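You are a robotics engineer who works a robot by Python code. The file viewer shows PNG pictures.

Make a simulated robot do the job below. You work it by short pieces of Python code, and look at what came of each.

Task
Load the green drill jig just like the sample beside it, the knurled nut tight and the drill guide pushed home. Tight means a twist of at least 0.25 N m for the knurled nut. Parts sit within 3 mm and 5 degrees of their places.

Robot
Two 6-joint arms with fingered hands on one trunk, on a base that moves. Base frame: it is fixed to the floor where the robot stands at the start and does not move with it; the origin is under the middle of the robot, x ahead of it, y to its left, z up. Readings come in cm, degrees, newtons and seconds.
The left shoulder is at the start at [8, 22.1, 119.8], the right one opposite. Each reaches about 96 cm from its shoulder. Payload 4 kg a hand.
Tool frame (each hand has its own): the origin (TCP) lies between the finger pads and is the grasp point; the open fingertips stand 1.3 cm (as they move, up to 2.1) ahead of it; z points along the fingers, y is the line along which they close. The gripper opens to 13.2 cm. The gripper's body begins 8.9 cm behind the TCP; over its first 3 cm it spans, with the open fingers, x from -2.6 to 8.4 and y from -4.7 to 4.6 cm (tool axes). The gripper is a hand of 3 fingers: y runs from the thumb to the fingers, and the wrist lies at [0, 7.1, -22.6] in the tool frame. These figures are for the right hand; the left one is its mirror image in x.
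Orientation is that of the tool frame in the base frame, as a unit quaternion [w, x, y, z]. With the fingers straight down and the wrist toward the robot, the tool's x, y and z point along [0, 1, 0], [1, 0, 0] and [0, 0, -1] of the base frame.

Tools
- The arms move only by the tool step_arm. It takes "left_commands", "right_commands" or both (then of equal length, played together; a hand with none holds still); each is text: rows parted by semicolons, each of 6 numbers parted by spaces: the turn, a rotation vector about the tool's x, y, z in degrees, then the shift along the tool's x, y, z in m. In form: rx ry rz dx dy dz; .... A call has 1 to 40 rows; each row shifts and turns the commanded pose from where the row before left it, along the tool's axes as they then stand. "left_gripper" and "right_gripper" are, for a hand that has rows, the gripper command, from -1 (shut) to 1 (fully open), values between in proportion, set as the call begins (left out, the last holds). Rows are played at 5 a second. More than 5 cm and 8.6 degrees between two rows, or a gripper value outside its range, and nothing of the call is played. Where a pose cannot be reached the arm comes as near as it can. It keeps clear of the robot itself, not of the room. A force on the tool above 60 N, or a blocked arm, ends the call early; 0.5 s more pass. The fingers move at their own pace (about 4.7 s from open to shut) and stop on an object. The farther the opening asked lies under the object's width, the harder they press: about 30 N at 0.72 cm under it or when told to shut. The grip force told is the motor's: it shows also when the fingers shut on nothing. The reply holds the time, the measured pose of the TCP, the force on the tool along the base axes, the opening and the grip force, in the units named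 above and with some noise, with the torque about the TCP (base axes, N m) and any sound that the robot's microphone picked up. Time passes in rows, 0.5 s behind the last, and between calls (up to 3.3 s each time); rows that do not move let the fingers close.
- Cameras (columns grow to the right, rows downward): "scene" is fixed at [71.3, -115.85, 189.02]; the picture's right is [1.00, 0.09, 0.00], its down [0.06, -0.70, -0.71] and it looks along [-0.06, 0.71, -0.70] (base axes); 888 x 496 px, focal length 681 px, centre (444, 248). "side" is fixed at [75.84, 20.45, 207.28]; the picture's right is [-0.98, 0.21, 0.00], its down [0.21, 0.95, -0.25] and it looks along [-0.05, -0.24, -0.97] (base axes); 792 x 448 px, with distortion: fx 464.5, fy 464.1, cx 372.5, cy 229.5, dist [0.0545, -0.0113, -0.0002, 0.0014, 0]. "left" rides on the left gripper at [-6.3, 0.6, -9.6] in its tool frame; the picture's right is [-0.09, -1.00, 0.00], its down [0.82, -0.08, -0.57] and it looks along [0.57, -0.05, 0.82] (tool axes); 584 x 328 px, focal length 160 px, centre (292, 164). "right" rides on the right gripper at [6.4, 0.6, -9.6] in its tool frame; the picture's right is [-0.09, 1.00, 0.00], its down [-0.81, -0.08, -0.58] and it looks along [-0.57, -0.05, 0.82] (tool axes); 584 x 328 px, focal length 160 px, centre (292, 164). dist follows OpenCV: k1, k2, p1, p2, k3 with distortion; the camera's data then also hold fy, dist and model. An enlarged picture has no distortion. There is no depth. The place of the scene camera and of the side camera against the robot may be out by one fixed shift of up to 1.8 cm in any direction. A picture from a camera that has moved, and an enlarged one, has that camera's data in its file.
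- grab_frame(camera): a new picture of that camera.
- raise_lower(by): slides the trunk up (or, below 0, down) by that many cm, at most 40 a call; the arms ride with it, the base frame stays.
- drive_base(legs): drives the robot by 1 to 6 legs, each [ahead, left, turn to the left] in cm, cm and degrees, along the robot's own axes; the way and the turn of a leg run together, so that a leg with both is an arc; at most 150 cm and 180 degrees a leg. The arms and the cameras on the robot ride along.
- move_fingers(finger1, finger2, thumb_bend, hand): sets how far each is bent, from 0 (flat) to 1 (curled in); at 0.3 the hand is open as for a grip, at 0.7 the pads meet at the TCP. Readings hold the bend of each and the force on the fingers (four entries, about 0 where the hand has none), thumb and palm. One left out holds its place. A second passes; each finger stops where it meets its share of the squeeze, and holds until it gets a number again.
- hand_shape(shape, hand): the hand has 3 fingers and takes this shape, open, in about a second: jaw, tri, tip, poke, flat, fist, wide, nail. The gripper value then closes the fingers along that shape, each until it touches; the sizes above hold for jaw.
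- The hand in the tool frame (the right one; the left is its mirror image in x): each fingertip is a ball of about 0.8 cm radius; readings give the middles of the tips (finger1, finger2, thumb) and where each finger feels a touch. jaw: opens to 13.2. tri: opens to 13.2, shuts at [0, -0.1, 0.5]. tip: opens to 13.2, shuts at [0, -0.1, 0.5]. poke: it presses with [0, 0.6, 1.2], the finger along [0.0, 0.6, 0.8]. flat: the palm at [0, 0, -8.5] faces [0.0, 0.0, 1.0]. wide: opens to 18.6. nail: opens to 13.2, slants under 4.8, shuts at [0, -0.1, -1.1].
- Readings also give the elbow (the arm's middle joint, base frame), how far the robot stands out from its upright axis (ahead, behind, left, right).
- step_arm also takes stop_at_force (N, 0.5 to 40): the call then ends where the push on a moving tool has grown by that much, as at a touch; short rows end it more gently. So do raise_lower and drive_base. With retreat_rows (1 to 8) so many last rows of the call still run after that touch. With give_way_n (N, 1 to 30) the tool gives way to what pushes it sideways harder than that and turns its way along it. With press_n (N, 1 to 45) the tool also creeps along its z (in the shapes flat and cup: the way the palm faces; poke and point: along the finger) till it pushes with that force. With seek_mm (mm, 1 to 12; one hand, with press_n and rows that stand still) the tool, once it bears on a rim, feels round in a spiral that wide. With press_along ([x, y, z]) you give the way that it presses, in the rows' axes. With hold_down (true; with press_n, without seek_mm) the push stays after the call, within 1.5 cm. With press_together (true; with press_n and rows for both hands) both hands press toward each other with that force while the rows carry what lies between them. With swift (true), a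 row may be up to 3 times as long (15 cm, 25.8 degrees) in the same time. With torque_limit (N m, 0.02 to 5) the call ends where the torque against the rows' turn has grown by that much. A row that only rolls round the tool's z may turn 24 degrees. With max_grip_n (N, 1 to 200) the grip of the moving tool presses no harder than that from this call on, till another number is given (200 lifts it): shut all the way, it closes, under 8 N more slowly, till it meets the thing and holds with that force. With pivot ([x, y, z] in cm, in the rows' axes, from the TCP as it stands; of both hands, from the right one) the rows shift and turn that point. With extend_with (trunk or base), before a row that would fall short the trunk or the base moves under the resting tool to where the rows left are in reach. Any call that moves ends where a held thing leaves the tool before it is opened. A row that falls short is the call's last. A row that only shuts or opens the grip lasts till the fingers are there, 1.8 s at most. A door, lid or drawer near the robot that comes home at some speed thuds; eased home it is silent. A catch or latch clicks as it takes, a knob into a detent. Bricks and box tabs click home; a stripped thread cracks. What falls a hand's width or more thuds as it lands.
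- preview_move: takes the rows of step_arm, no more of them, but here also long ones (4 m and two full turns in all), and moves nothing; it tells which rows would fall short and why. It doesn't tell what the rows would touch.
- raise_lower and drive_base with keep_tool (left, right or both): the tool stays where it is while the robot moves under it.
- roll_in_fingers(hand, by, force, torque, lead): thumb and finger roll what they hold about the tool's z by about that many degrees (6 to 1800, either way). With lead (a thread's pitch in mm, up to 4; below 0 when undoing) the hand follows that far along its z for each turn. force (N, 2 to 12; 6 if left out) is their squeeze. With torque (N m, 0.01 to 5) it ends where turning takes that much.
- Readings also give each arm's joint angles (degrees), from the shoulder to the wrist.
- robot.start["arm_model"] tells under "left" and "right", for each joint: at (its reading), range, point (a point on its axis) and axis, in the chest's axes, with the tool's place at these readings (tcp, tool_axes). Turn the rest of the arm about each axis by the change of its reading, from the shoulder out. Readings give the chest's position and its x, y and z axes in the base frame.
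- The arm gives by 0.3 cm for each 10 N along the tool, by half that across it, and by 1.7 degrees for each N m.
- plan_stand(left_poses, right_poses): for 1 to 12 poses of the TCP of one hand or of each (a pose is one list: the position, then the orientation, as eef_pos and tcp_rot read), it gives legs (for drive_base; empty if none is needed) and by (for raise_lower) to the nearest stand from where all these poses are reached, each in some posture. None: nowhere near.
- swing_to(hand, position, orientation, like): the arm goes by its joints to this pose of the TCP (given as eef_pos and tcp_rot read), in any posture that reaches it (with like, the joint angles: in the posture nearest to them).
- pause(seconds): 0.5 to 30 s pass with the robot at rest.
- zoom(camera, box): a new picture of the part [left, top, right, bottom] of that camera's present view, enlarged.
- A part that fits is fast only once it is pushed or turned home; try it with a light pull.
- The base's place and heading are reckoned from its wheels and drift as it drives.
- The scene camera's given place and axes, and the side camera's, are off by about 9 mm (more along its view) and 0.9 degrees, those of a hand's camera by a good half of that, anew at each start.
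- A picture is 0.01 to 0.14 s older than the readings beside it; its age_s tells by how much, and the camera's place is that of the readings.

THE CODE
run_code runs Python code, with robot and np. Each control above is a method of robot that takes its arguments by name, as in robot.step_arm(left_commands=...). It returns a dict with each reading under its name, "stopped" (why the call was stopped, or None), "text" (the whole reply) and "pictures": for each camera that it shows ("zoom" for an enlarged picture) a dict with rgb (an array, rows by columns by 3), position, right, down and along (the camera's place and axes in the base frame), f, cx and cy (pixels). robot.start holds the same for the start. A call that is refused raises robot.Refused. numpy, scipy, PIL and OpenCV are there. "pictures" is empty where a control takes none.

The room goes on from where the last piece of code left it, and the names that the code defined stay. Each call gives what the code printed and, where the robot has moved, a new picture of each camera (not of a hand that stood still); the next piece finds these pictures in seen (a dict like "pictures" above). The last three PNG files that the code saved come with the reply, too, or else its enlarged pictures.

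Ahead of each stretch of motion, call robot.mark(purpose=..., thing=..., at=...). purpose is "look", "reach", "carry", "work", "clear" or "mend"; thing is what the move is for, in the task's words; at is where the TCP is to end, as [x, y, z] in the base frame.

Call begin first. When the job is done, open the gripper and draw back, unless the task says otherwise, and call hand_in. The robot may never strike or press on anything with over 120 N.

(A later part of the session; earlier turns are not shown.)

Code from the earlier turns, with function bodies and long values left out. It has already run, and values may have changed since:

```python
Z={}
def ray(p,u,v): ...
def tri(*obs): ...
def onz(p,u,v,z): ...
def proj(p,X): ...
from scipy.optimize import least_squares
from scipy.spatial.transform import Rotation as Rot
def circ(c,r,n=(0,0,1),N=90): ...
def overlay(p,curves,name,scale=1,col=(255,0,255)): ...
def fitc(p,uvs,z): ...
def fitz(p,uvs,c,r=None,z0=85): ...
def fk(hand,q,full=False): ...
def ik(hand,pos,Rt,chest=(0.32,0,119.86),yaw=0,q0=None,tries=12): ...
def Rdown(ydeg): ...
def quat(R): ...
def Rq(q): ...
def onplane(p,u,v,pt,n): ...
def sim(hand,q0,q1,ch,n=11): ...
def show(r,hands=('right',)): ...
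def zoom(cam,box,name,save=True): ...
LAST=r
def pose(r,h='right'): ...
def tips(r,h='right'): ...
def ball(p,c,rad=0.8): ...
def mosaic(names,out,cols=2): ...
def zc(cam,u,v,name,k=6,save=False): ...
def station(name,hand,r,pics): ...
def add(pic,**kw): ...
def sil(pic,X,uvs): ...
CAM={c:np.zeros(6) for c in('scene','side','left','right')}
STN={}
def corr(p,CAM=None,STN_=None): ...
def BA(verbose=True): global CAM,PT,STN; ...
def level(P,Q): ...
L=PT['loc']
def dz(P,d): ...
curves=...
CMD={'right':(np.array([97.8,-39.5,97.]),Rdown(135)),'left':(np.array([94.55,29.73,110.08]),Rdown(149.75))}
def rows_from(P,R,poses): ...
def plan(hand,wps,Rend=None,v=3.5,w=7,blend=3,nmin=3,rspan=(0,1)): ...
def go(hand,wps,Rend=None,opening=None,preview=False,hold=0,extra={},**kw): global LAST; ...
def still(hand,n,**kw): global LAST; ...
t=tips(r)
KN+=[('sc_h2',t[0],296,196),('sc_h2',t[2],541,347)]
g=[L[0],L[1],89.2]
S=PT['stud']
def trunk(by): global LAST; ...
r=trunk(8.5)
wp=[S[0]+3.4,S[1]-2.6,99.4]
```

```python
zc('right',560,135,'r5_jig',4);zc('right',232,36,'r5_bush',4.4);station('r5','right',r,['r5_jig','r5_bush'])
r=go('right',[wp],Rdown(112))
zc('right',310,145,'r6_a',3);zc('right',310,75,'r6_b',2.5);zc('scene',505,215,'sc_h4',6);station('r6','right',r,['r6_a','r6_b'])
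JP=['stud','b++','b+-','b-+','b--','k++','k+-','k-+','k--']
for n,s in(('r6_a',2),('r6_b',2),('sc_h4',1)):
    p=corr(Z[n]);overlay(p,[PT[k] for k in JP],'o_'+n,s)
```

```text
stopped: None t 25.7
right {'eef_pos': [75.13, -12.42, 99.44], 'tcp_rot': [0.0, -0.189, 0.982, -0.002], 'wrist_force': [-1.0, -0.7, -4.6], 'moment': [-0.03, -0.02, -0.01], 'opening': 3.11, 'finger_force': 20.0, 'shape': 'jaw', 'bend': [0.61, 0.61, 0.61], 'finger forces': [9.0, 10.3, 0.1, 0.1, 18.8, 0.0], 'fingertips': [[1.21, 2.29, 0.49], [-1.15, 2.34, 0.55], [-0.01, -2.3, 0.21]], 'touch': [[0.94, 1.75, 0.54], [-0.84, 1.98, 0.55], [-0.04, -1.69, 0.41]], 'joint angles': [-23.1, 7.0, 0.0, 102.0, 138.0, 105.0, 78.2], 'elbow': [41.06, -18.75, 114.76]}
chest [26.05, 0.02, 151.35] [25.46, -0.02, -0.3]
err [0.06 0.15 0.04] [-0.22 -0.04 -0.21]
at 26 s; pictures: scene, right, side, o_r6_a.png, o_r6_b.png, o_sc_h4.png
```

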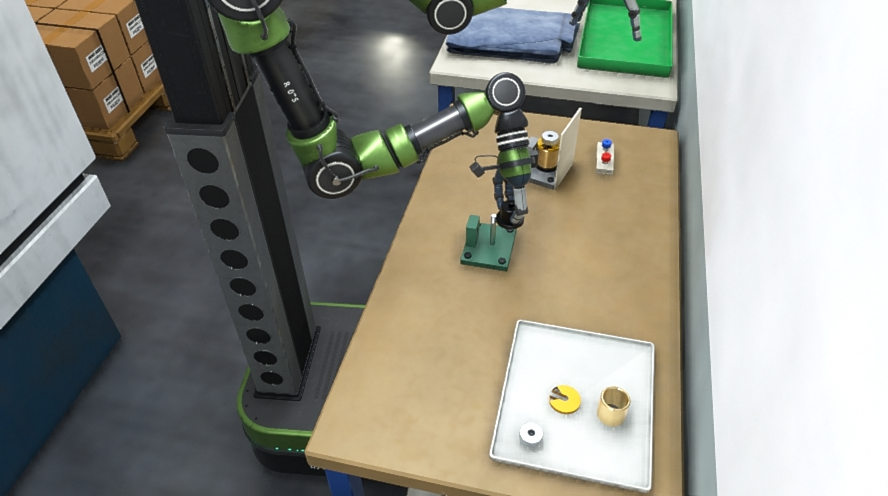

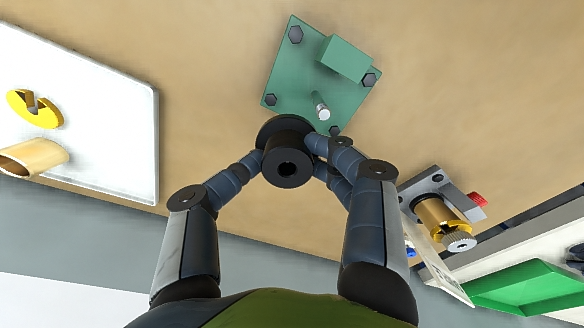

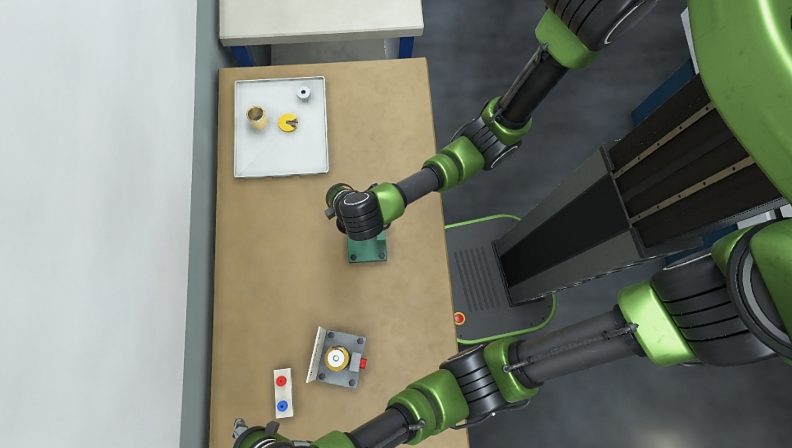

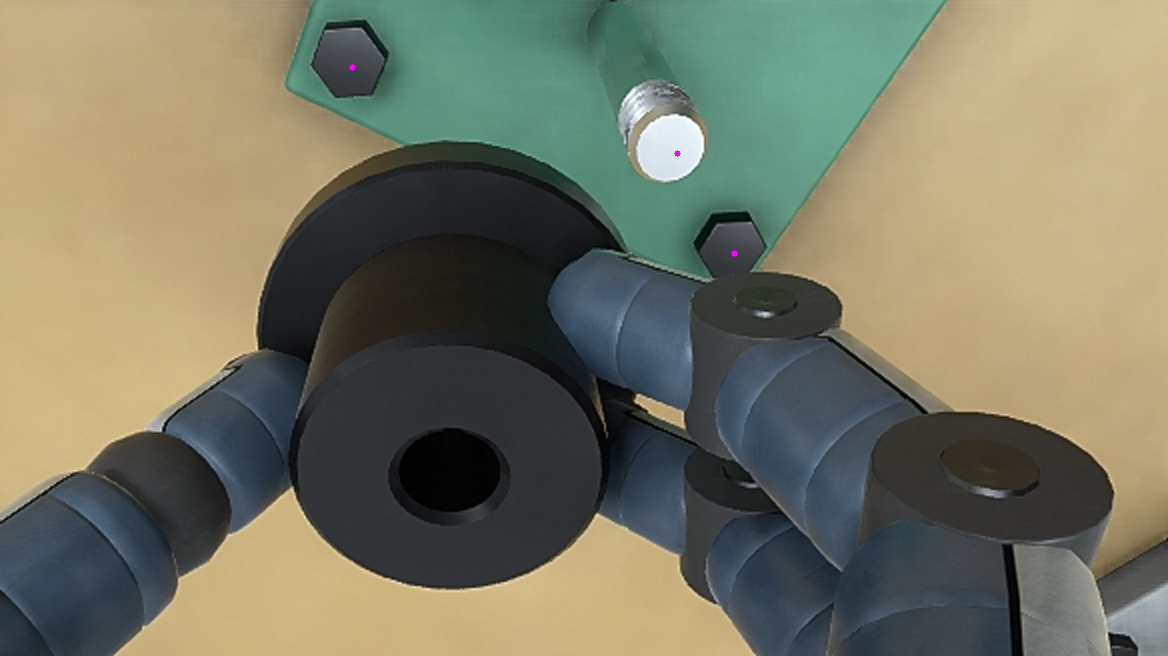

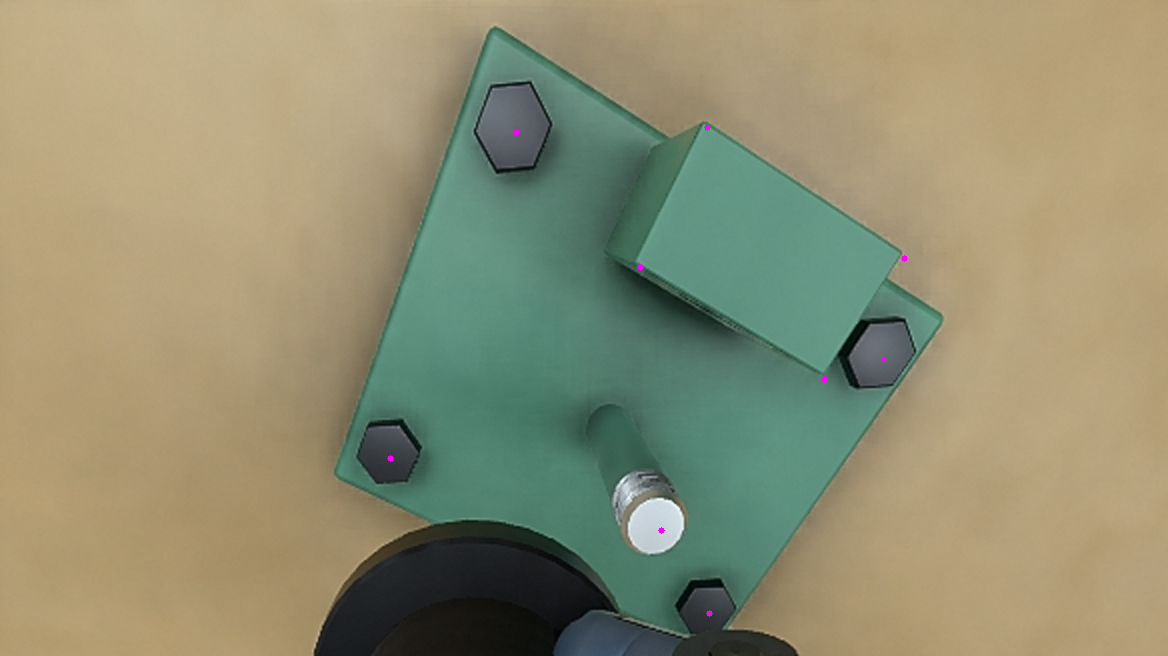

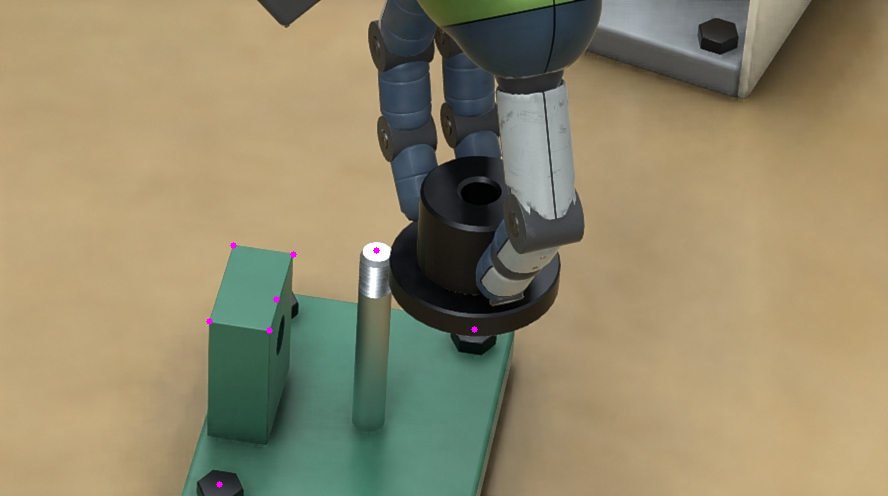

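```python
def add2(pic,**kw): add(pic,**{k:(u/2,v/2) for k,(u,v) in kw.items()})
add2('r6_a',stud=(670,147),bPM=(348.5,62),bPP=(731,250),held1=(449,476))
add2('r6_b',bMM=(513,126),bPM=(388,454),bMP=(882,353),kMM=(706,123),kMP=(902,253),kPP=(823,374),kPM=(637,262))
add('sc_h4',held1=(480,192.5),stud=(376.5,250.5))
BA();S=PT['stud']
def fitpose(obs,c0,n0=(0,0,1),free=None,sig_tilt=3):
    # obs: (pic, offset along axis, radius, uvs)
    n0=np.array(n0,float);a=np.cross(n0,[0,1,0] if abs(n0[1])<.9 else [1,0,0]);a/=np.linalg.norm(a);b=np.cross(n0,a)
    Q={o[0]:corr(Z[o[0]]) for o in obs}
    def ax(x): n=n0+np.radians(x[3])*a+np.radians(x[4])*b;return n/np.linalg.norm(n)
    def f(x):
        n=ax(x);res=[]
        for pic,h,rad,uvs in obs:
            if rad==0: res+=list(proj(Q[pic],x[:3]+h*n)-uvs[0]);continue
            C=proj(Q[pic],circ(x[:3]+h*n,rad,n,361))[:-1];Tn=np.roll(C,-1,0)-np.roll(C,1,0);Tn/=np.linalg.norm(Tn,axis=1)[:,None]
            for uv in uvs:
                i=np.argmin(((C-uv)**2).sum(1));d=np.array(uv)-C[i];res.append(d[0]*Tn[i,1]-d[1]*Tn[i,0])
        return np.r_[res,x[3:5]/sig_tilt]
    s=least_squares(f,[*c0,0,0],diff_step=None,loss='soft_l1');print('res',s.fun.round(1));return s.x[:3],ax(s.x)
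h2=lambda l:[(u/2,v/2) for u,v in l]
c,n=fitpose([('r6_a',0,0,h2([(449,476)])),('sc_h4',0,0,[(480,192.5)]),
 ('r6_a',-.1,1.95,h2([(289,460),(609,460),(450,332)])),
 ('r6_a',-3.0,1.95,h2([(450,235),(370,258),(520,252)])),
 ('r6_a',-3.9,2.86,h2([(450,141),(350,169),(560,175)])),
 ('sc_h4',-3.9,2.86,[(478,335),(425,321),(530,324)]),('sc_h4',-3.1,2.86,[(390,258),(561,266)])],PT['held1'])
print(c,n,'bottom',c-4*n,'stud',S,'cmd',CMD['right'][0],STN['r6'])
```

```text
cost 44.38042871860411 366 rad 0.8625502747674484 shift [-0.33 -0.69  0.34]
[('left', array([ 1.3,  0.8, -0.3, -1.7,  0.1, -2.5]))]
scene [ 0.24  0.43 -0.2  -0.32 -1.    0.93] [0.08 0.15 0.06 0.32 0.13 0.23]
side [-0.66 -0.05  0.11 -0.48 -0.67 -0.09] [0.17 0.19 0.06 0.38 0.35 0.18]
left [ 0.53  0.31 -0.12 -0.69  0.06 -1.01] [0.19 0.12 0.1  0.07 0.08 0.09]
right [ 0.39  0.13 -0.53  0.47  0.39 -0.74] [0.12 0.11 0.1  0.06 0.06 0.08]
b++ [75.43 -5.48 88.04] [0.05 0.05 0.08]
b+- [ 73.94 -15.39  88.04] [0.04 0.05 0.08]
b-+ [68.07 -4.38 88.03] [0.05 0.06 0.08]
b-- [ 66.59 -14.3   88.05] [0.05 0.05 0.08]
blue [99.02 26.44 89.92] [0.06 0.07 0.07]
bush [ 93.68 -50.04  91.21] [0.05 0.06 0.1 ]
held1 [ 74.98 -12.34 100.52] [0.05 0.06 0.08]
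holein [68.41 -9.48 91.01] [0.06 0.08 0.09]
k++ [68.72 -7.47 93.05] [0.05 0.05 0.08]
k+- [ 68.08 -11.55  93.06] [0.05 0.05 0.08]
k-+ [66.58 -7.13 93.03] [0.05 0.05 0.08]
k-- [ 65.97 -11.24  93.04] [0.05 0.05 0.08]
loc [ 96.92 -40.86  90.36] [0.04 0.04 0.09]
nut [ 79.75 -55.86  88.23] [0.06 0.07 0.13]
p++ [76.89 -4.61 87.48] [0.08 0.12 0.13]
p+- [ 75.15 -16.69  87.51] [0.08 0.11 0.12]
p-- [ 65.1  -15.19  87.39] [0.1  0.12 0.18]
rack+- [100.16  17.95  87.58] [0.06 0.07 0.07]
rack-- [96.2  18.38 87.56] [0.06 0.07 0.07]
red [98.45 20.86 89.91] [0.06 0.06 0.07]
s_b++ [88.86 21.98 88.05] [0.07 0.07 0.08]
s_b+- [84.84 12.81 88.04] [0.06 0.06 0.08]
s_b-+ [82.06 24.95 88.04] [0.07 0.07 0.08]
s_b-- [78.03 15.77 88.04] [0.06 0.07 0.08]
s_k+- [80.18 18.   93.05] [0.05 0.06 0.08]
s_k-+ [79.86 22.7  93.05] [0.06 0.06 0.08]
s_k-- [78.2  18.83 93.02] [0.06 0.06 0.08]
s_nut [84.06 18.6  96.37] [0.05 0.06 0.08]
stud [ 71.67 -10.01  95.63] [0.04 0.05 0.08]
res [ 0.   0.9 -0.  -1.1 -0.2 -0.5 -0.1  1.8  0.9  1.5 -1.6 -0.9 -0.4  0.5  2.1 -0.4 -1.  -1.   0.2 -0.3]
[ 74.97 -12.34 100.57] [-0.01  0.02  1.  ] bottom [ 75.02 -12.4   96.57] stud [ 71.67 -10.01  95.63] cmd [ 75.07 -12.57  99.4 ] [ 0.04 -0.06  0.02  0.02  0.03  0.01]
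at 26 s; pictures: none, as the robot has not moved
```

```python
def align(hand,pt,n,target,ntarget=(0,0,1),k=1.0):
    P,R=CMD[hand];w=np.cross(n,ntarget)*k;M=Rot.from_rotvec(w).as_matrix()
    return np.array(target)+M@(P-pt),M@R
Pn,Rn=align('right',c-4*n,n,dz(S,.35),k=.6);print(Pn)
robot.mark(purpose='carry',thing='black locator',at=[S[0],S[1],90.2])
r=go('right',[dz(Pn,.5),Pn],Rn,nmin=5,blend=1)
zc('right',292,130,'r7_a',2.2);zc('scene',495,220,'sc_h5',6);station('r7','right',r,['r7_a'])
def loc_model(c): return [circ(dz(c,-.1),1.95),circ(c,.74),circ(dz(c,-3),1.95),circ(dz(c,-3.1),2.86),circ(dz(c,-3.9),2.86)]
for n_,s in(('r7_a',2),('sc_h5',1)):
    p=corr(Z[n_]);overlay(p,[PT[k] for k in JP]+loc_model(dz(S,4.35)),'o_'+n_,s)
```

```text
[ 71.74 -10.21  98.81]
stopped: None t 27.2
right {'eef_pos': [71.63, -10.16, 98.94], 'tcp_rot': [-0.004, -0.19, 0.982, 0.006], 'wrist_force': [0.2, 0.3, -4.1], 'moment': [0.01, 0.02, -0.01], 'opening': 3.11, 'finger_force': 20.0, 'shape': 'jaw', 'bend': [0.61, 0.61, 0.61], 'finger forces': [9.0, 10.3, 0.0, 0.1, 18.8, 0.0], 'fingertips': [[1.21, 2.29, 0.49], [-1.15, 2.34, 0.55], [-0.01, -2.3, 0.21]], 'touch': [[0.84, 1.81, 0.48], [-0.85, 1.86, 0.49], [0.04, -1.69, 0.43]], 'joint angles': [-27.6, 3.8, 0.0, 105.2, 138.5, 108.1, 81.7], 'elbow': [38.94, -18.97, 114.11]}
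chest [26.03, 0.02, 151.35] [25.46, -0.02, -0.3]
err [-0.11  0.05  0.13] [ 0.02  0.18 -0.1 ]
at 27 s; pictures: scene, right, side, o_r7_a.png, o_sc_h5.png
```

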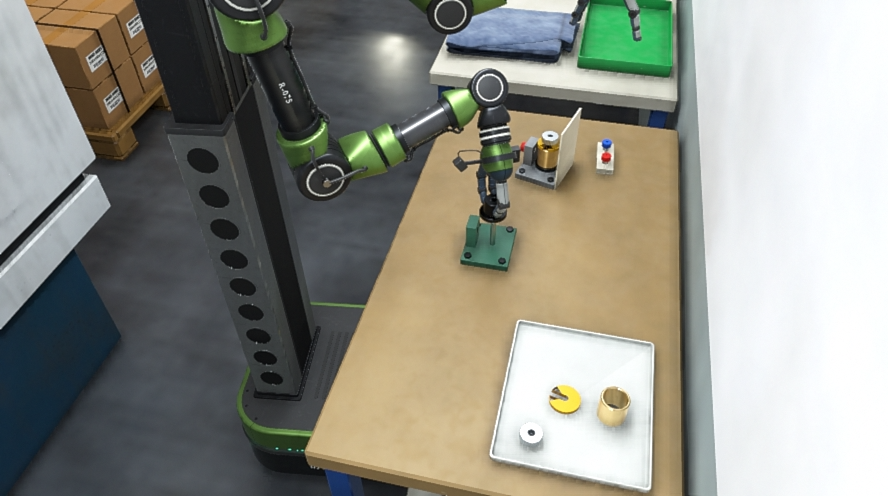

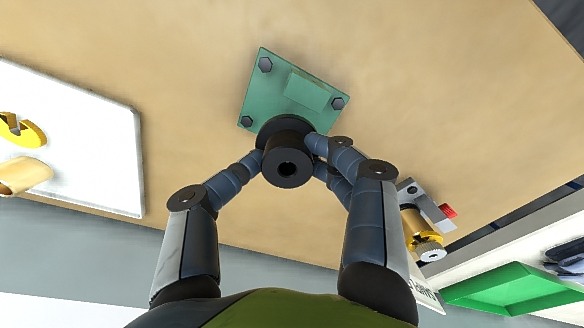

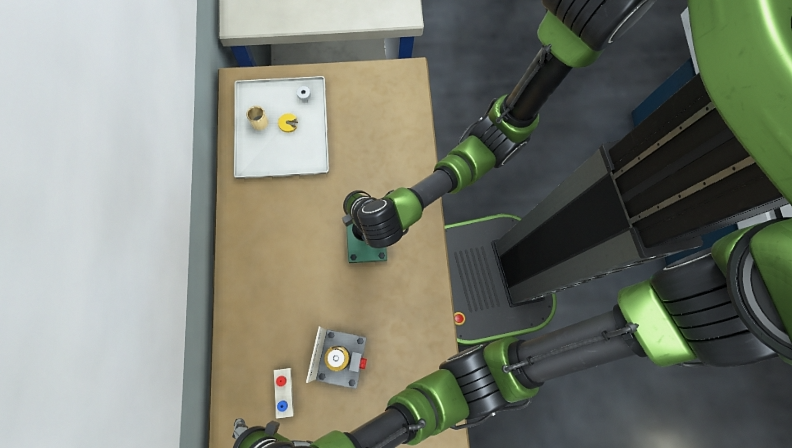

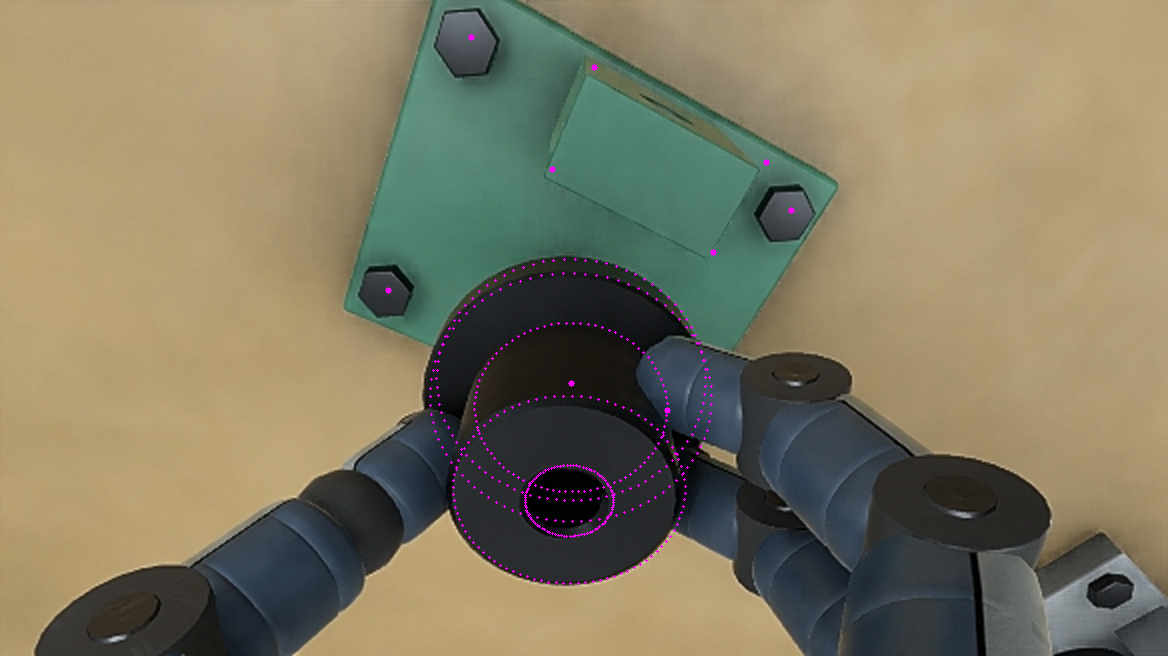

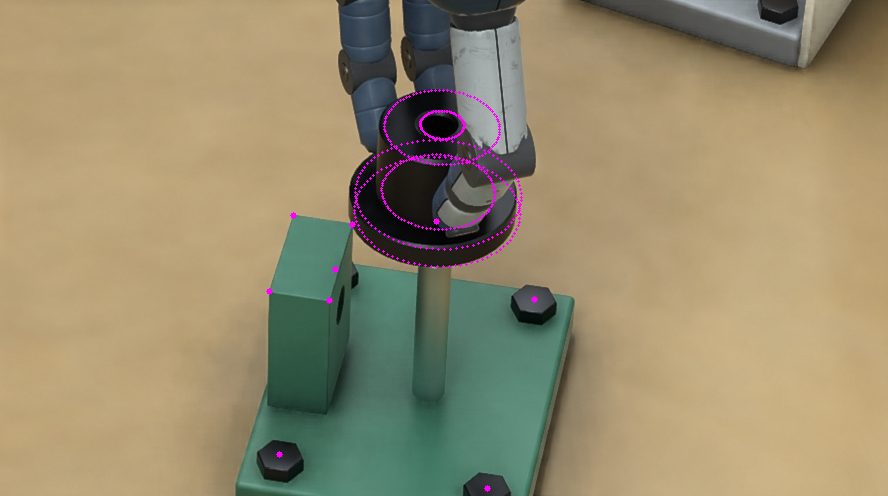

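```python
add2('r7_a',bMM=(466,43),bPM=(383.5,294),bMP=(787,215),kMM=(588,75),kMP=(759,168),kPP=(707,257),kPM=(545,176))
Pn=CMD['right'][0]+[.15,0,0]
r=go('right',[dz(Pn,-.2),dz(Pn,-1.9)],nmin=8,blend=.1,hold=2,extra=dict(stop_at_force=6))
```

```text
stopped: None t 29.8
right {'eef_pos': [71.71, -10.08, 96.99], 'tcp_rot': [-0.004, -0.19, 0.982, 0.006], 'wrist_force': [0.8, 0.2, -3.3], 'mean force': [-0.05, 0.18, -4.16], 'moment': [0.0, -0.03, 0.0], 'opening': 3.11, 'finger_force': 19.8, 'shape': 'jaw', 'bend': [0.61, 0.61, 0.61], 'finger forces': [9.1, 10.4, 0.0, 0.0, 18.8, 0.0], 'fingertips': [[1.21, 2.29, 0.49], [-1.15, 2.34, 0.55], [-0.01, -2.3, 0.21]], 'touch': [[0.87, 1.74, 0.49], [-0.93, 1.85, 0.5], [-0.05, -1.76, 0.33]], 'joint angles': [-27.4, 3.5, 0.0, 102.4, 139.2, 105.7, 83.7], 'elbow': [38.48, -19.51, 113.98]}
chest [26.02, 0.03, 151.35] [25.46, -0.02, -0.3]
err [-0.18  0.13  0.08] [ 0.02  0.18 -0.1 ]
at 30 s; pictures: scene, right, side
```

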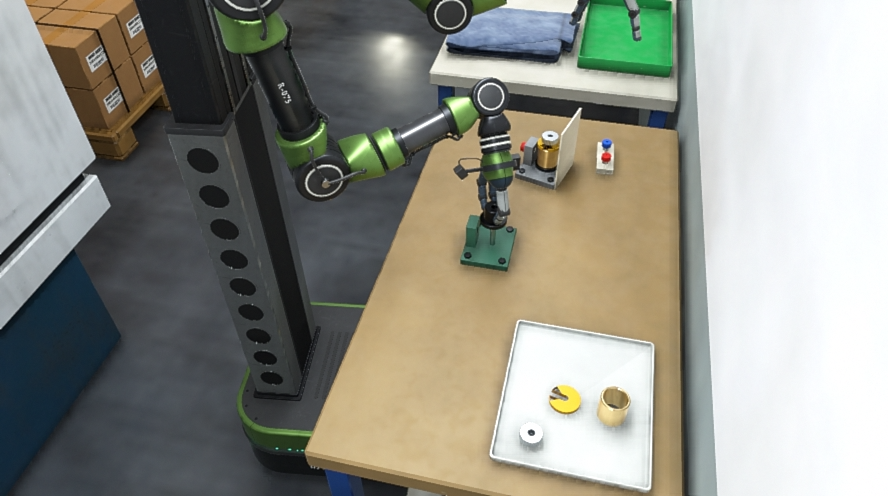

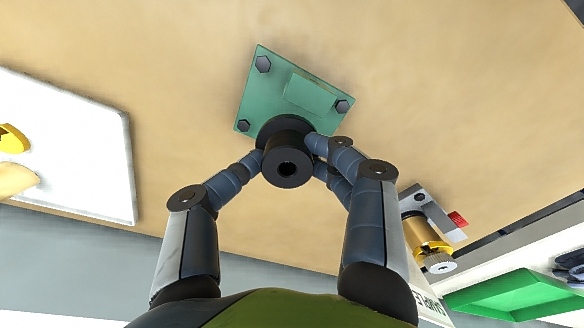

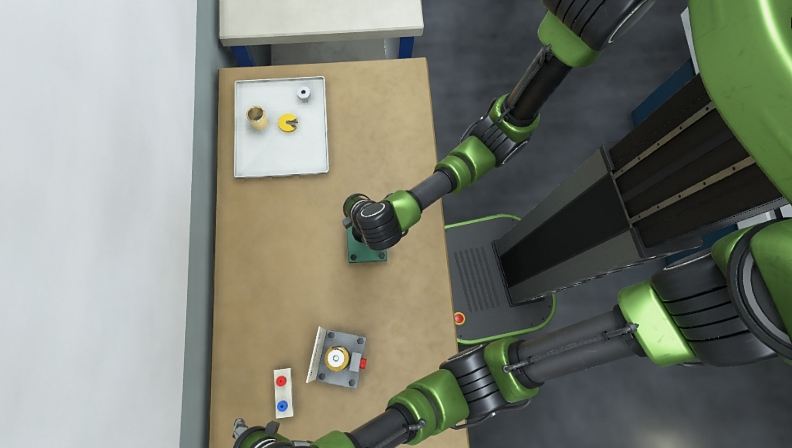

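```python
Rz=lambda a:Rot.from_euler('z',a,degrees=True).as_matrix()
P,R=CMD['right'];Pn=np.array([P[0]-.02,P[1],89.8])
t=go('right',[Pn],Rz(-16)@R,nmin=16,rspan=(0,.5),preview=True)
if 'every row' in t:
    r=go('right',[Pn],Rz(-16)@R,nmin=16,rspan=(0,.5),extra=dict(stop_at_force=9))
    zc('right',292,140,'r8_a',2.2);zc('scene',495,230,'sc_h6',6);station('r8','right',r,['r8_a'])
    for n_,s in(('r8_a',2),('sc_h6',1)):
        p=corr(Z[n_]);overlay(p,[PT[k] for k in JP]+loc_model([S[0],S[1],91.45]),'o_'+n_,s)
```

```text
16 rows: every row is in reach
right fingertips at the last pose, as now bent (base frame): [[70.4, -8.0, 89.4], [72.8, -7.8, 89.4], [72.1, -12.5, 89.5]]
stopped: stopped in row 16 (right hand): the force on the tool changed by as much as was asked; the commanded pose now lies on the row's line, as far along as the tool got t 34.1
right {'eef_pos': [71.96, -10.16, 90.42], 'tcp_rot': [-0.001, -0.052, 0.999, 0.005], 'wrist_force': [-1.5, 2.2, -2.3], 'moment': [-0.04, 0.01, -0.02], 'opening': 3.18, 'finger_force': 19.7, 'shape': 'jaw', 'bend': [0.61, 0.61, 0.6], 'finger forces': [11.0, 11.5, 0.0, 0.0, 19.8, 0.1], 'fingertips': [[1.21, 2.29, 0.49], [-1.15, 2.34, 0.55], [-0.01, -2.3, 0.21]], 'touch': [[0.86, 1.77, 0.49], [-0.86, 1.8, 0.49], [-0.06, -1.72, 0.34]], 'joint angles': [-26.9, 5.5, 0.0, 88.7, 141.7, 106.3, 103.7], 'elbow': [40.03, -18.64, 114.44]}
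chest [25.87, 0.11, 151.2] [25.46, -0.02, -0.3]
err [0.09 0.05 0.62] [-0.09 -0.08 -0.04]
at 34 s; pictures: scene, right, side, o_r8_a.png, o_sc_h6.png
```

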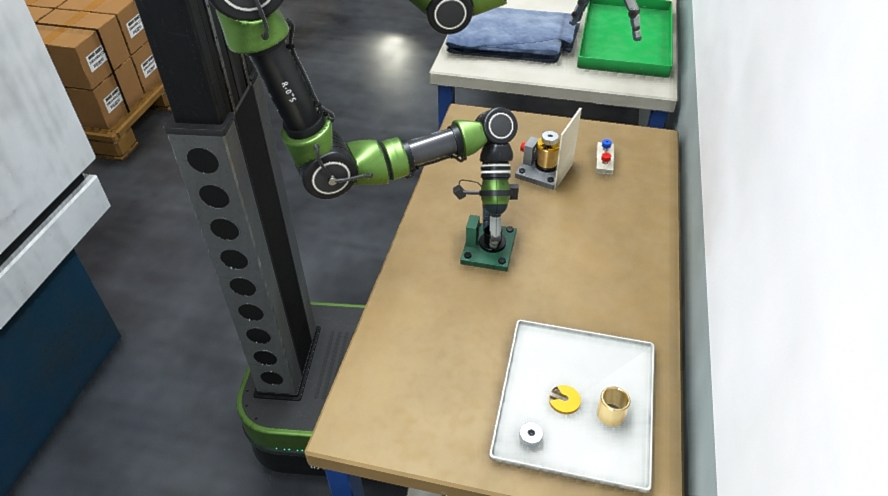

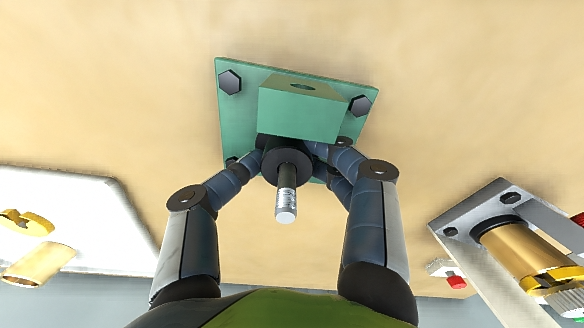

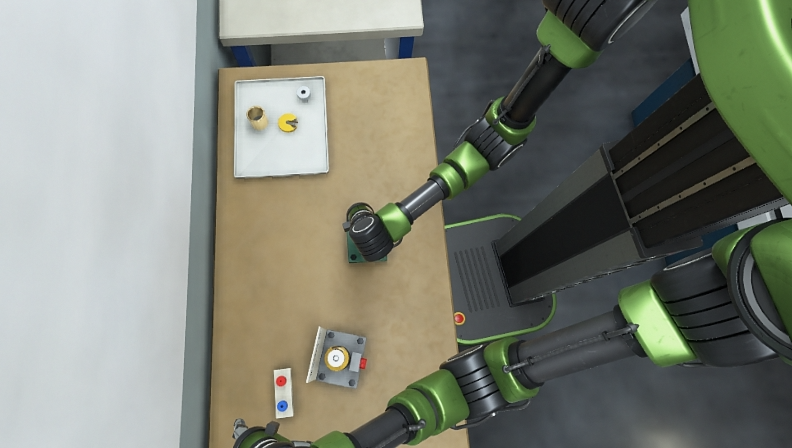

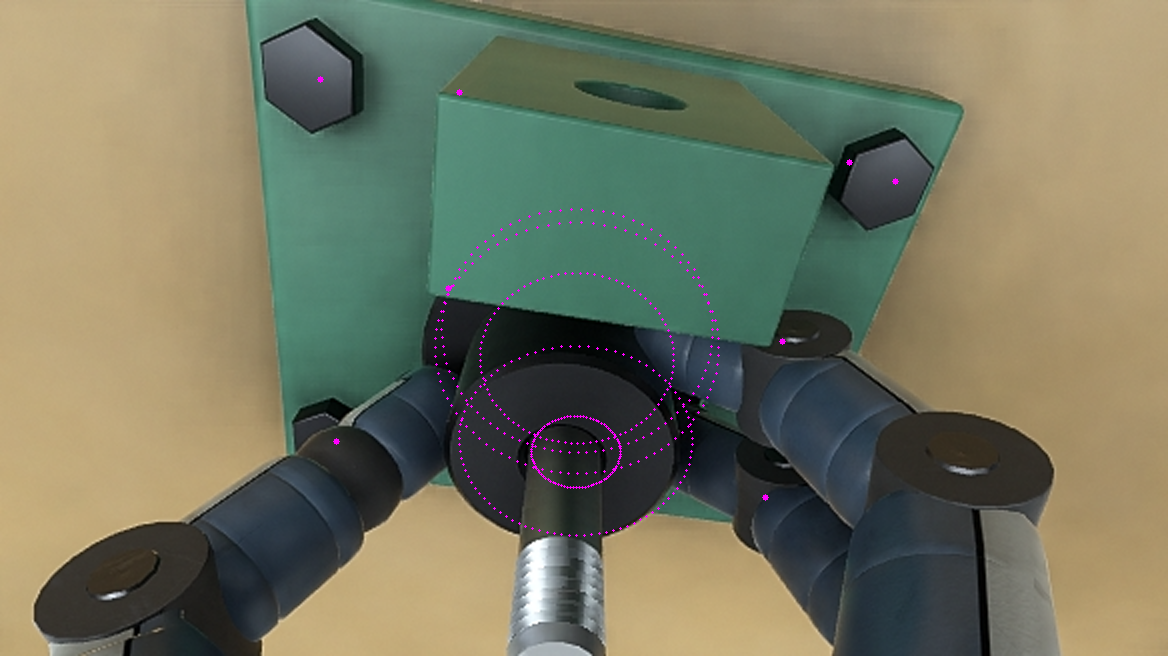

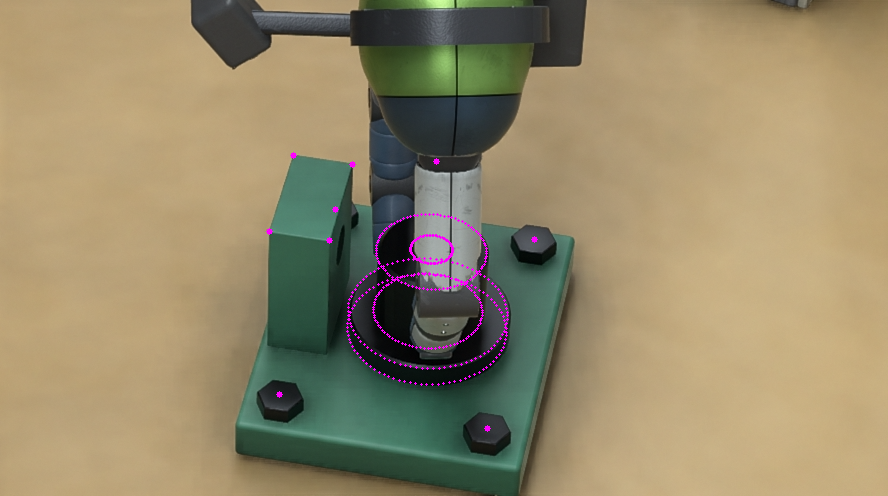

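```python
add2('r8_a',bMM=(307.5,77),bMP=(887,184),kMM=(439,95),kMP=(833,164),kPP=(772,347),kPM=(429,292),holeout=(630,95))
add('r1_jig',holeout=(224,162))
zc('right',287,197,'r8_thr',5.5,True);Z['r8_thr']['st']='r8'
def goposes(hand,poses,opening=None,preview=False,**extra):
    global LAST
    a={hand+'_commands':'; '.join(rows_from(*CMD[hand],poses))}
    if preview: 
        t=robot.preview_move(**a)['text'];print(len(poses),'rows:',t.split('\n')[0] if 'every row' in t else t);return t
    if opening is not None: a[hand+'_gripper']=float(np.clip(opening/13.2*2-1,-1,1))
    r=robot.step_arm(**a,**extra);LAST=r
    if r['stopped'] is None and 'press_n' not in extra: CMD[hand]=poses[-1]
    else: CMD[hand]=pose(r,hand)
    show(r,(hand,));T,R=pose(r,hand);print('err',T-poses[-1][0],Rot.from_matrix(R@poses[-1][1].T).as_rotvec(degrees=True))
    return r
CMD['right']=(np.array([Pn[0],Pn[1],90.38]),Rz(-16)@R)
B=PT['bush'];P=CMD['right'][0]
ps_=[CMD['right']]*3+plan('right',[[P[0],P[1],100.5],[B[0],B[1],97],[B[0],B[1],93.5]],Rdown(120),blend=3,rspan=(.03,.85))
t=goposes('right',ps_+[(np.array([B[0],B[1],89.6]),Rdown(120))],preview=True)
if 'every row' in t:
    robot.mark(purpose='clear',thing='black locator',at=[P[0],P[1],99])
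    k=next(i for i,p in enumerate(ps_) if p[0][2]>97)
    print(k,len(ps_),np.array([p[0] for p in ps_]))
```

```text
27 rows: every row is in reach
7 26 [[ 71.87 -10.21  90.38]
 [ 71.87 -10.21  90.38]
 [ 71.87 -10.21  90.38]
 [ 71.87 -10.21  91.35]
 [ 71.87 -10.21  92.73]
 [ 71.87 -10.21  94.48]
 [ 71.87 -10.21  96.57]
 [ 71.99 -10.43  98.93]
 [ 72.99 -12.26 100.28]
 [ 74.36 -14.76 100.1 ]
 [ 75.81 -17.41  99.87]
 [ 77.34 -20.19  99.62]
 [ 78.9  -23.05  99.37]
 [ 80.5  -25.97  99.12]
 [ 82.11 -28.9   98.86]
 [ 83.7  -31.82  98.6 ]
 [ 85.27 -34.68  98.35]
 [ 86.79 -37.46  98.11]
 [ 88.25 -40.11  97.87]
 [ 89.61 -42.61  97.65]
 [ 90.88 -44.92  97.45]
 [ 92.02 -47.01  97.27]
 [ 93.01 -48.81  96.92]
 [ 93.63 -49.94  95.83]
 [ 93.68 -50.04  94.47]
 [ 93.68 -50.04  93.5 ]]
at 34 s; pictures: scene, side, r8_thr.png
```

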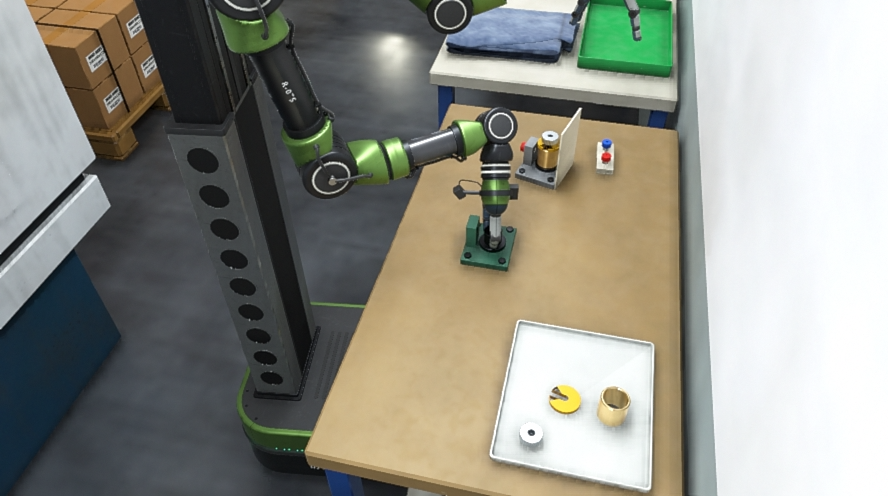

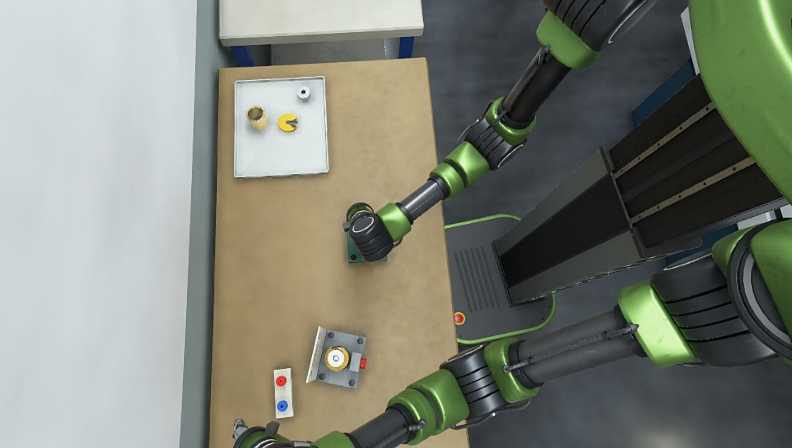

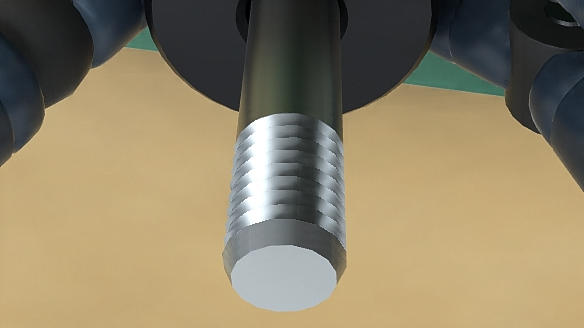

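```python
robot.mark(purpose='clear',thing='black locator',at=[P[0],P[1],98.6])
r=goposes('right',[CMD['right']]*3+plan('right',[[P[0],P[1],98.6]],Rdown(104),rspan=(.3,1),nmin=5),opening=7.5)
g=[B[0],B[1],89.6]
robot.mark(purpose='reach',thing='brass bush',at=g)
r=go('right',[[B[0],B[1],98],g],Rdown(120),blend=5,rspan=(0,.8))
zc('right',292,150,'r9_a',2.8);zc('right',330,40,'r9_w',2.5);zc('scene',600,400,'sc_h7',6);station('r9','right',r,['r9_a','r9_w'])
def bush_model(c): return [circ(dz(c,-.1),2.5),circ(dz(c,-4.8),2.5),circ(dz(c,-.1),2.0)]
for n_,s in(('r9_a',2),('sc_h7',1)):
    p=corr(Z[n_]);overlay(p,bush_model(dz(B,.08)),'o_'+n_,s)
```

```text
stopped: None t 37.3
right {'eef_pos': [71.92, -10.21, 98.32], 'tcp_rot': [-0.001, -0.123, 0.992, -0.001], 'wrist_force': [-0.1, 0.1, -0.7], 'moment': [0.04, 0.01, 0.01], 'opening': 7.3, 'finger_force': 0.0, 'shape': 'jaw', 'bend': [0.47, 0.48, 0.48], 'finger forces': [0.0, 0.0, 0.1, 0.0, 0.0, 0.0], 'fingertips': [[1.21, 4.52, 0.44], [-1.2, 4.54, 0.58], [-0.03, -4.65, 0.38]], 'joint angles': [-27.5, 5.2, 0.0, 102.4, 137.5, 111.7, 88.4], 'elbow': [39.89, -18.96, 114.48]}
chest [25.85, 0.08, 151.21] [25.46, -0.02, -0.3]
err [ 0.05  0.   -0.28] [-0.13  0.1   0.14]
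stopped: None t 42.4
right {'eef_pos': [93.66, -50.2, 89.27], 'tcp_rot': [0.001, -0.261, 0.965, 0.002], 'wrist_force': [0.4, -0.4, -0.8], 'moment': [0.01, -0.01, 0.01], 'opening': 7.32, 'finger_force': 0.1, 'shape': 'jaw', 'bend': [0.47, 0.48, 0.48], 'finger forces': [0.0, 0.1, 0.0, 0.1, 0.1, 0.0], 'fingertips': [[1.21, 4.52, 0.44], [-1.2, 4.54, 0.58], [-0.03, -4.65, 0.38]], 'joint angles': [21.1, 53.9, 0.0, 6.4, 136.7, 35.0, 69.0], 'elbow': [63.75, -34.02, 132.12]}
chest [26.05, 0.02, 151.3] [25.46, -0.02, -0.3]
err [-0.02 -0.16 -0.33] [ 0.25 -0.05  0.27]
at 42 s; pictures: scene, right, side, o_r9_a.png, o_sc_h7.png
```

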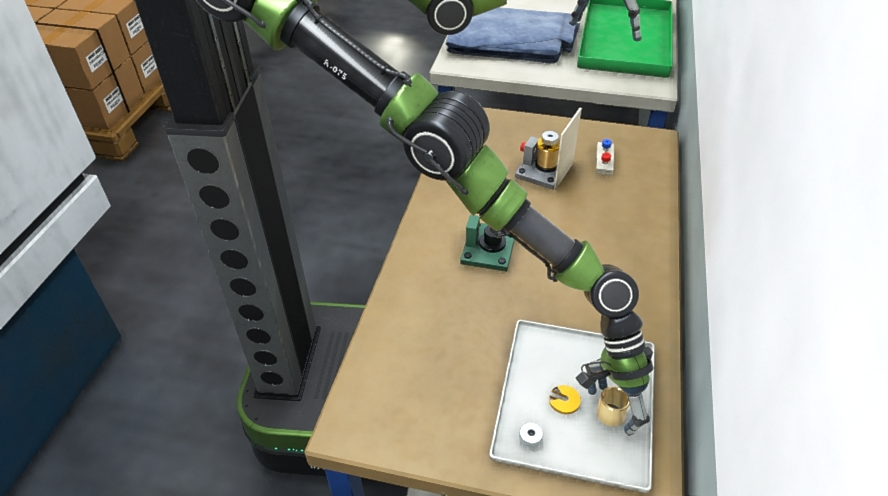

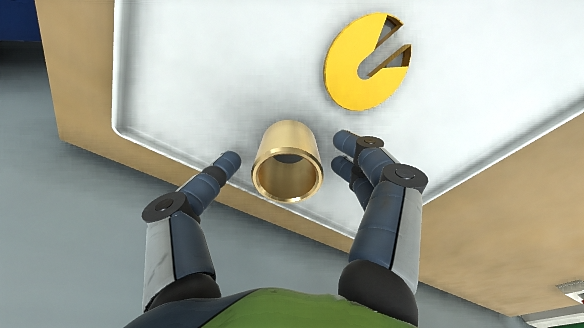

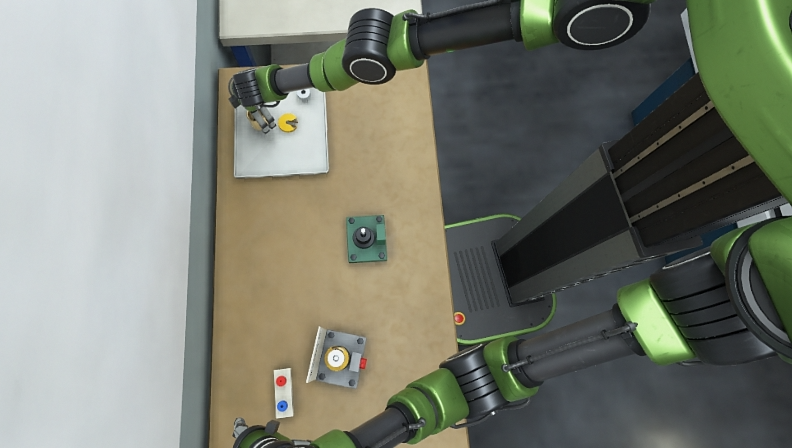

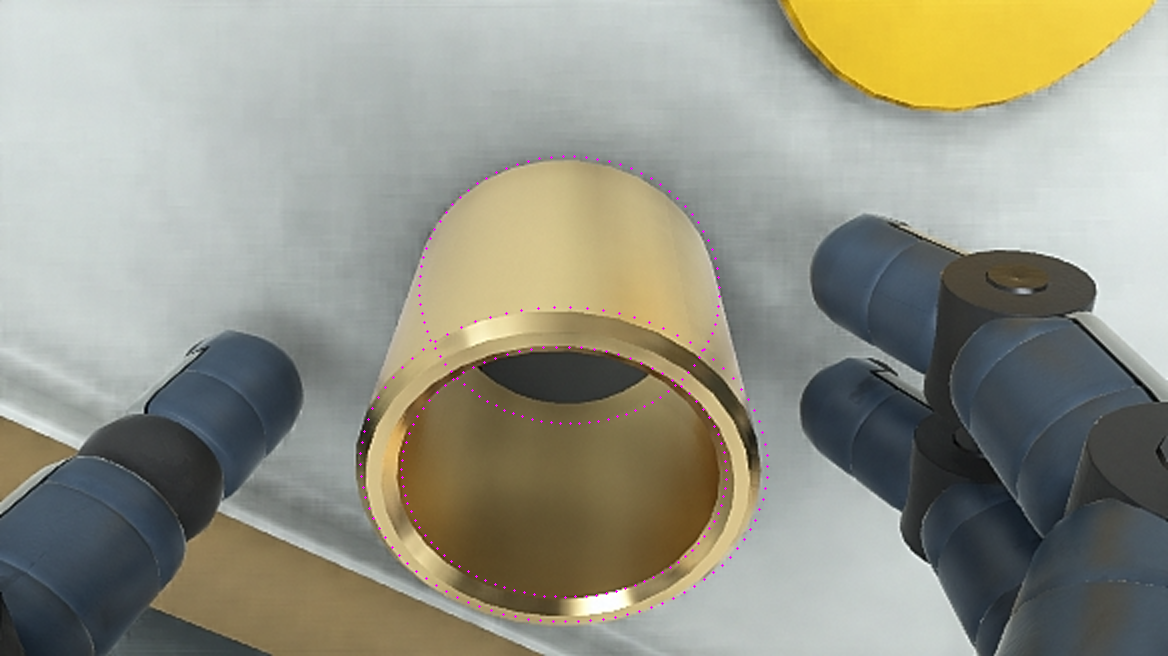

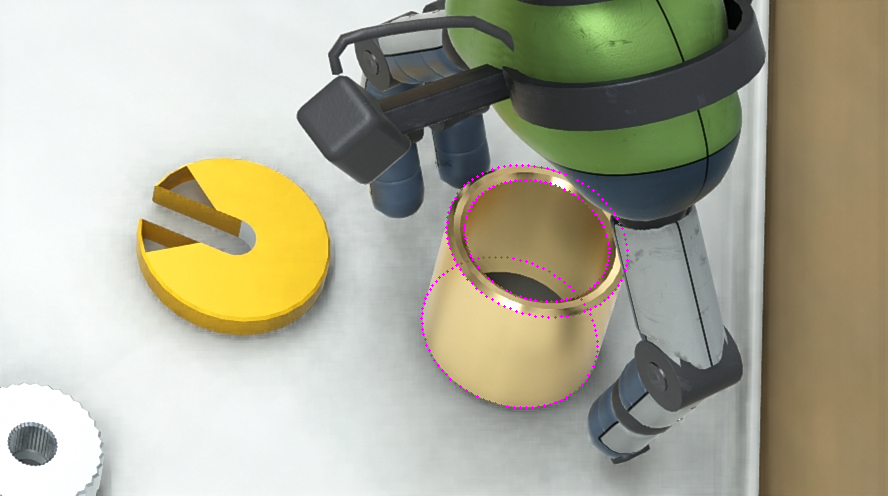

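```python
CMD['right']=(CMD['right'][0]+[0,-.03,-.28],CMD['right'][1])
r=still('right',7,right_gripper=-1,max_grip_n=20)
zc('right',292,150,'r10_a',2.8);zc('scene',600,400,'sc_h8',6);station('r10','right',r,['r10_a'])
for n_,s in(('r10_a',2),('sc_h8',1)):
    p=corr(Z[n_]);overlay(p,bush_model(dz(B,.08)),'o_'+n_,s)
overlay(Z['r9_w'],[],'o_r9w',2)
```

```text
stopped: None t 45.5
right {'eef_pos': [93.64, -50.24, 89.14], 'tcp_rot': [0.0, -0.262, 0.965, 0.003], 'wrist_force': [-0.3, -1.5, 0.0], 'mean force': [-0.04, -0.24, -0.13], 'moment': [0.04, 0.04, 0.01], 'opening': 4.31, 'finger_force': 20.4, 'shape': 'jaw', 'bend': [0.57, 0.56, 0.57], 'finger forces': [8.7, 10.6, 0.0, 0.0, 19.6, 0.0], 'fingertips': [[1.2, 2.89, 0.49], [-1.29, 3.13, 0.47], [-0.04, -2.78, 0.3]], 'touch': [[0.82, 2.46, 0.53], [-1.05, 2.44, 0.52], [0.0, -2.3, 0.34]], 'joint angles': [21.2, 53.9, 0.0, 6.4, 136.8, 35.0, 68.9], 'elbow': [63.75, -34.02, 132.12]}
chest [26.07, 0.0, 151.3] [25.46, -0.02, -0.3]
at 45 s; pictures: scene, right, side, o_r10_a.png, o_sc_h8.png, o_r9w.png
```

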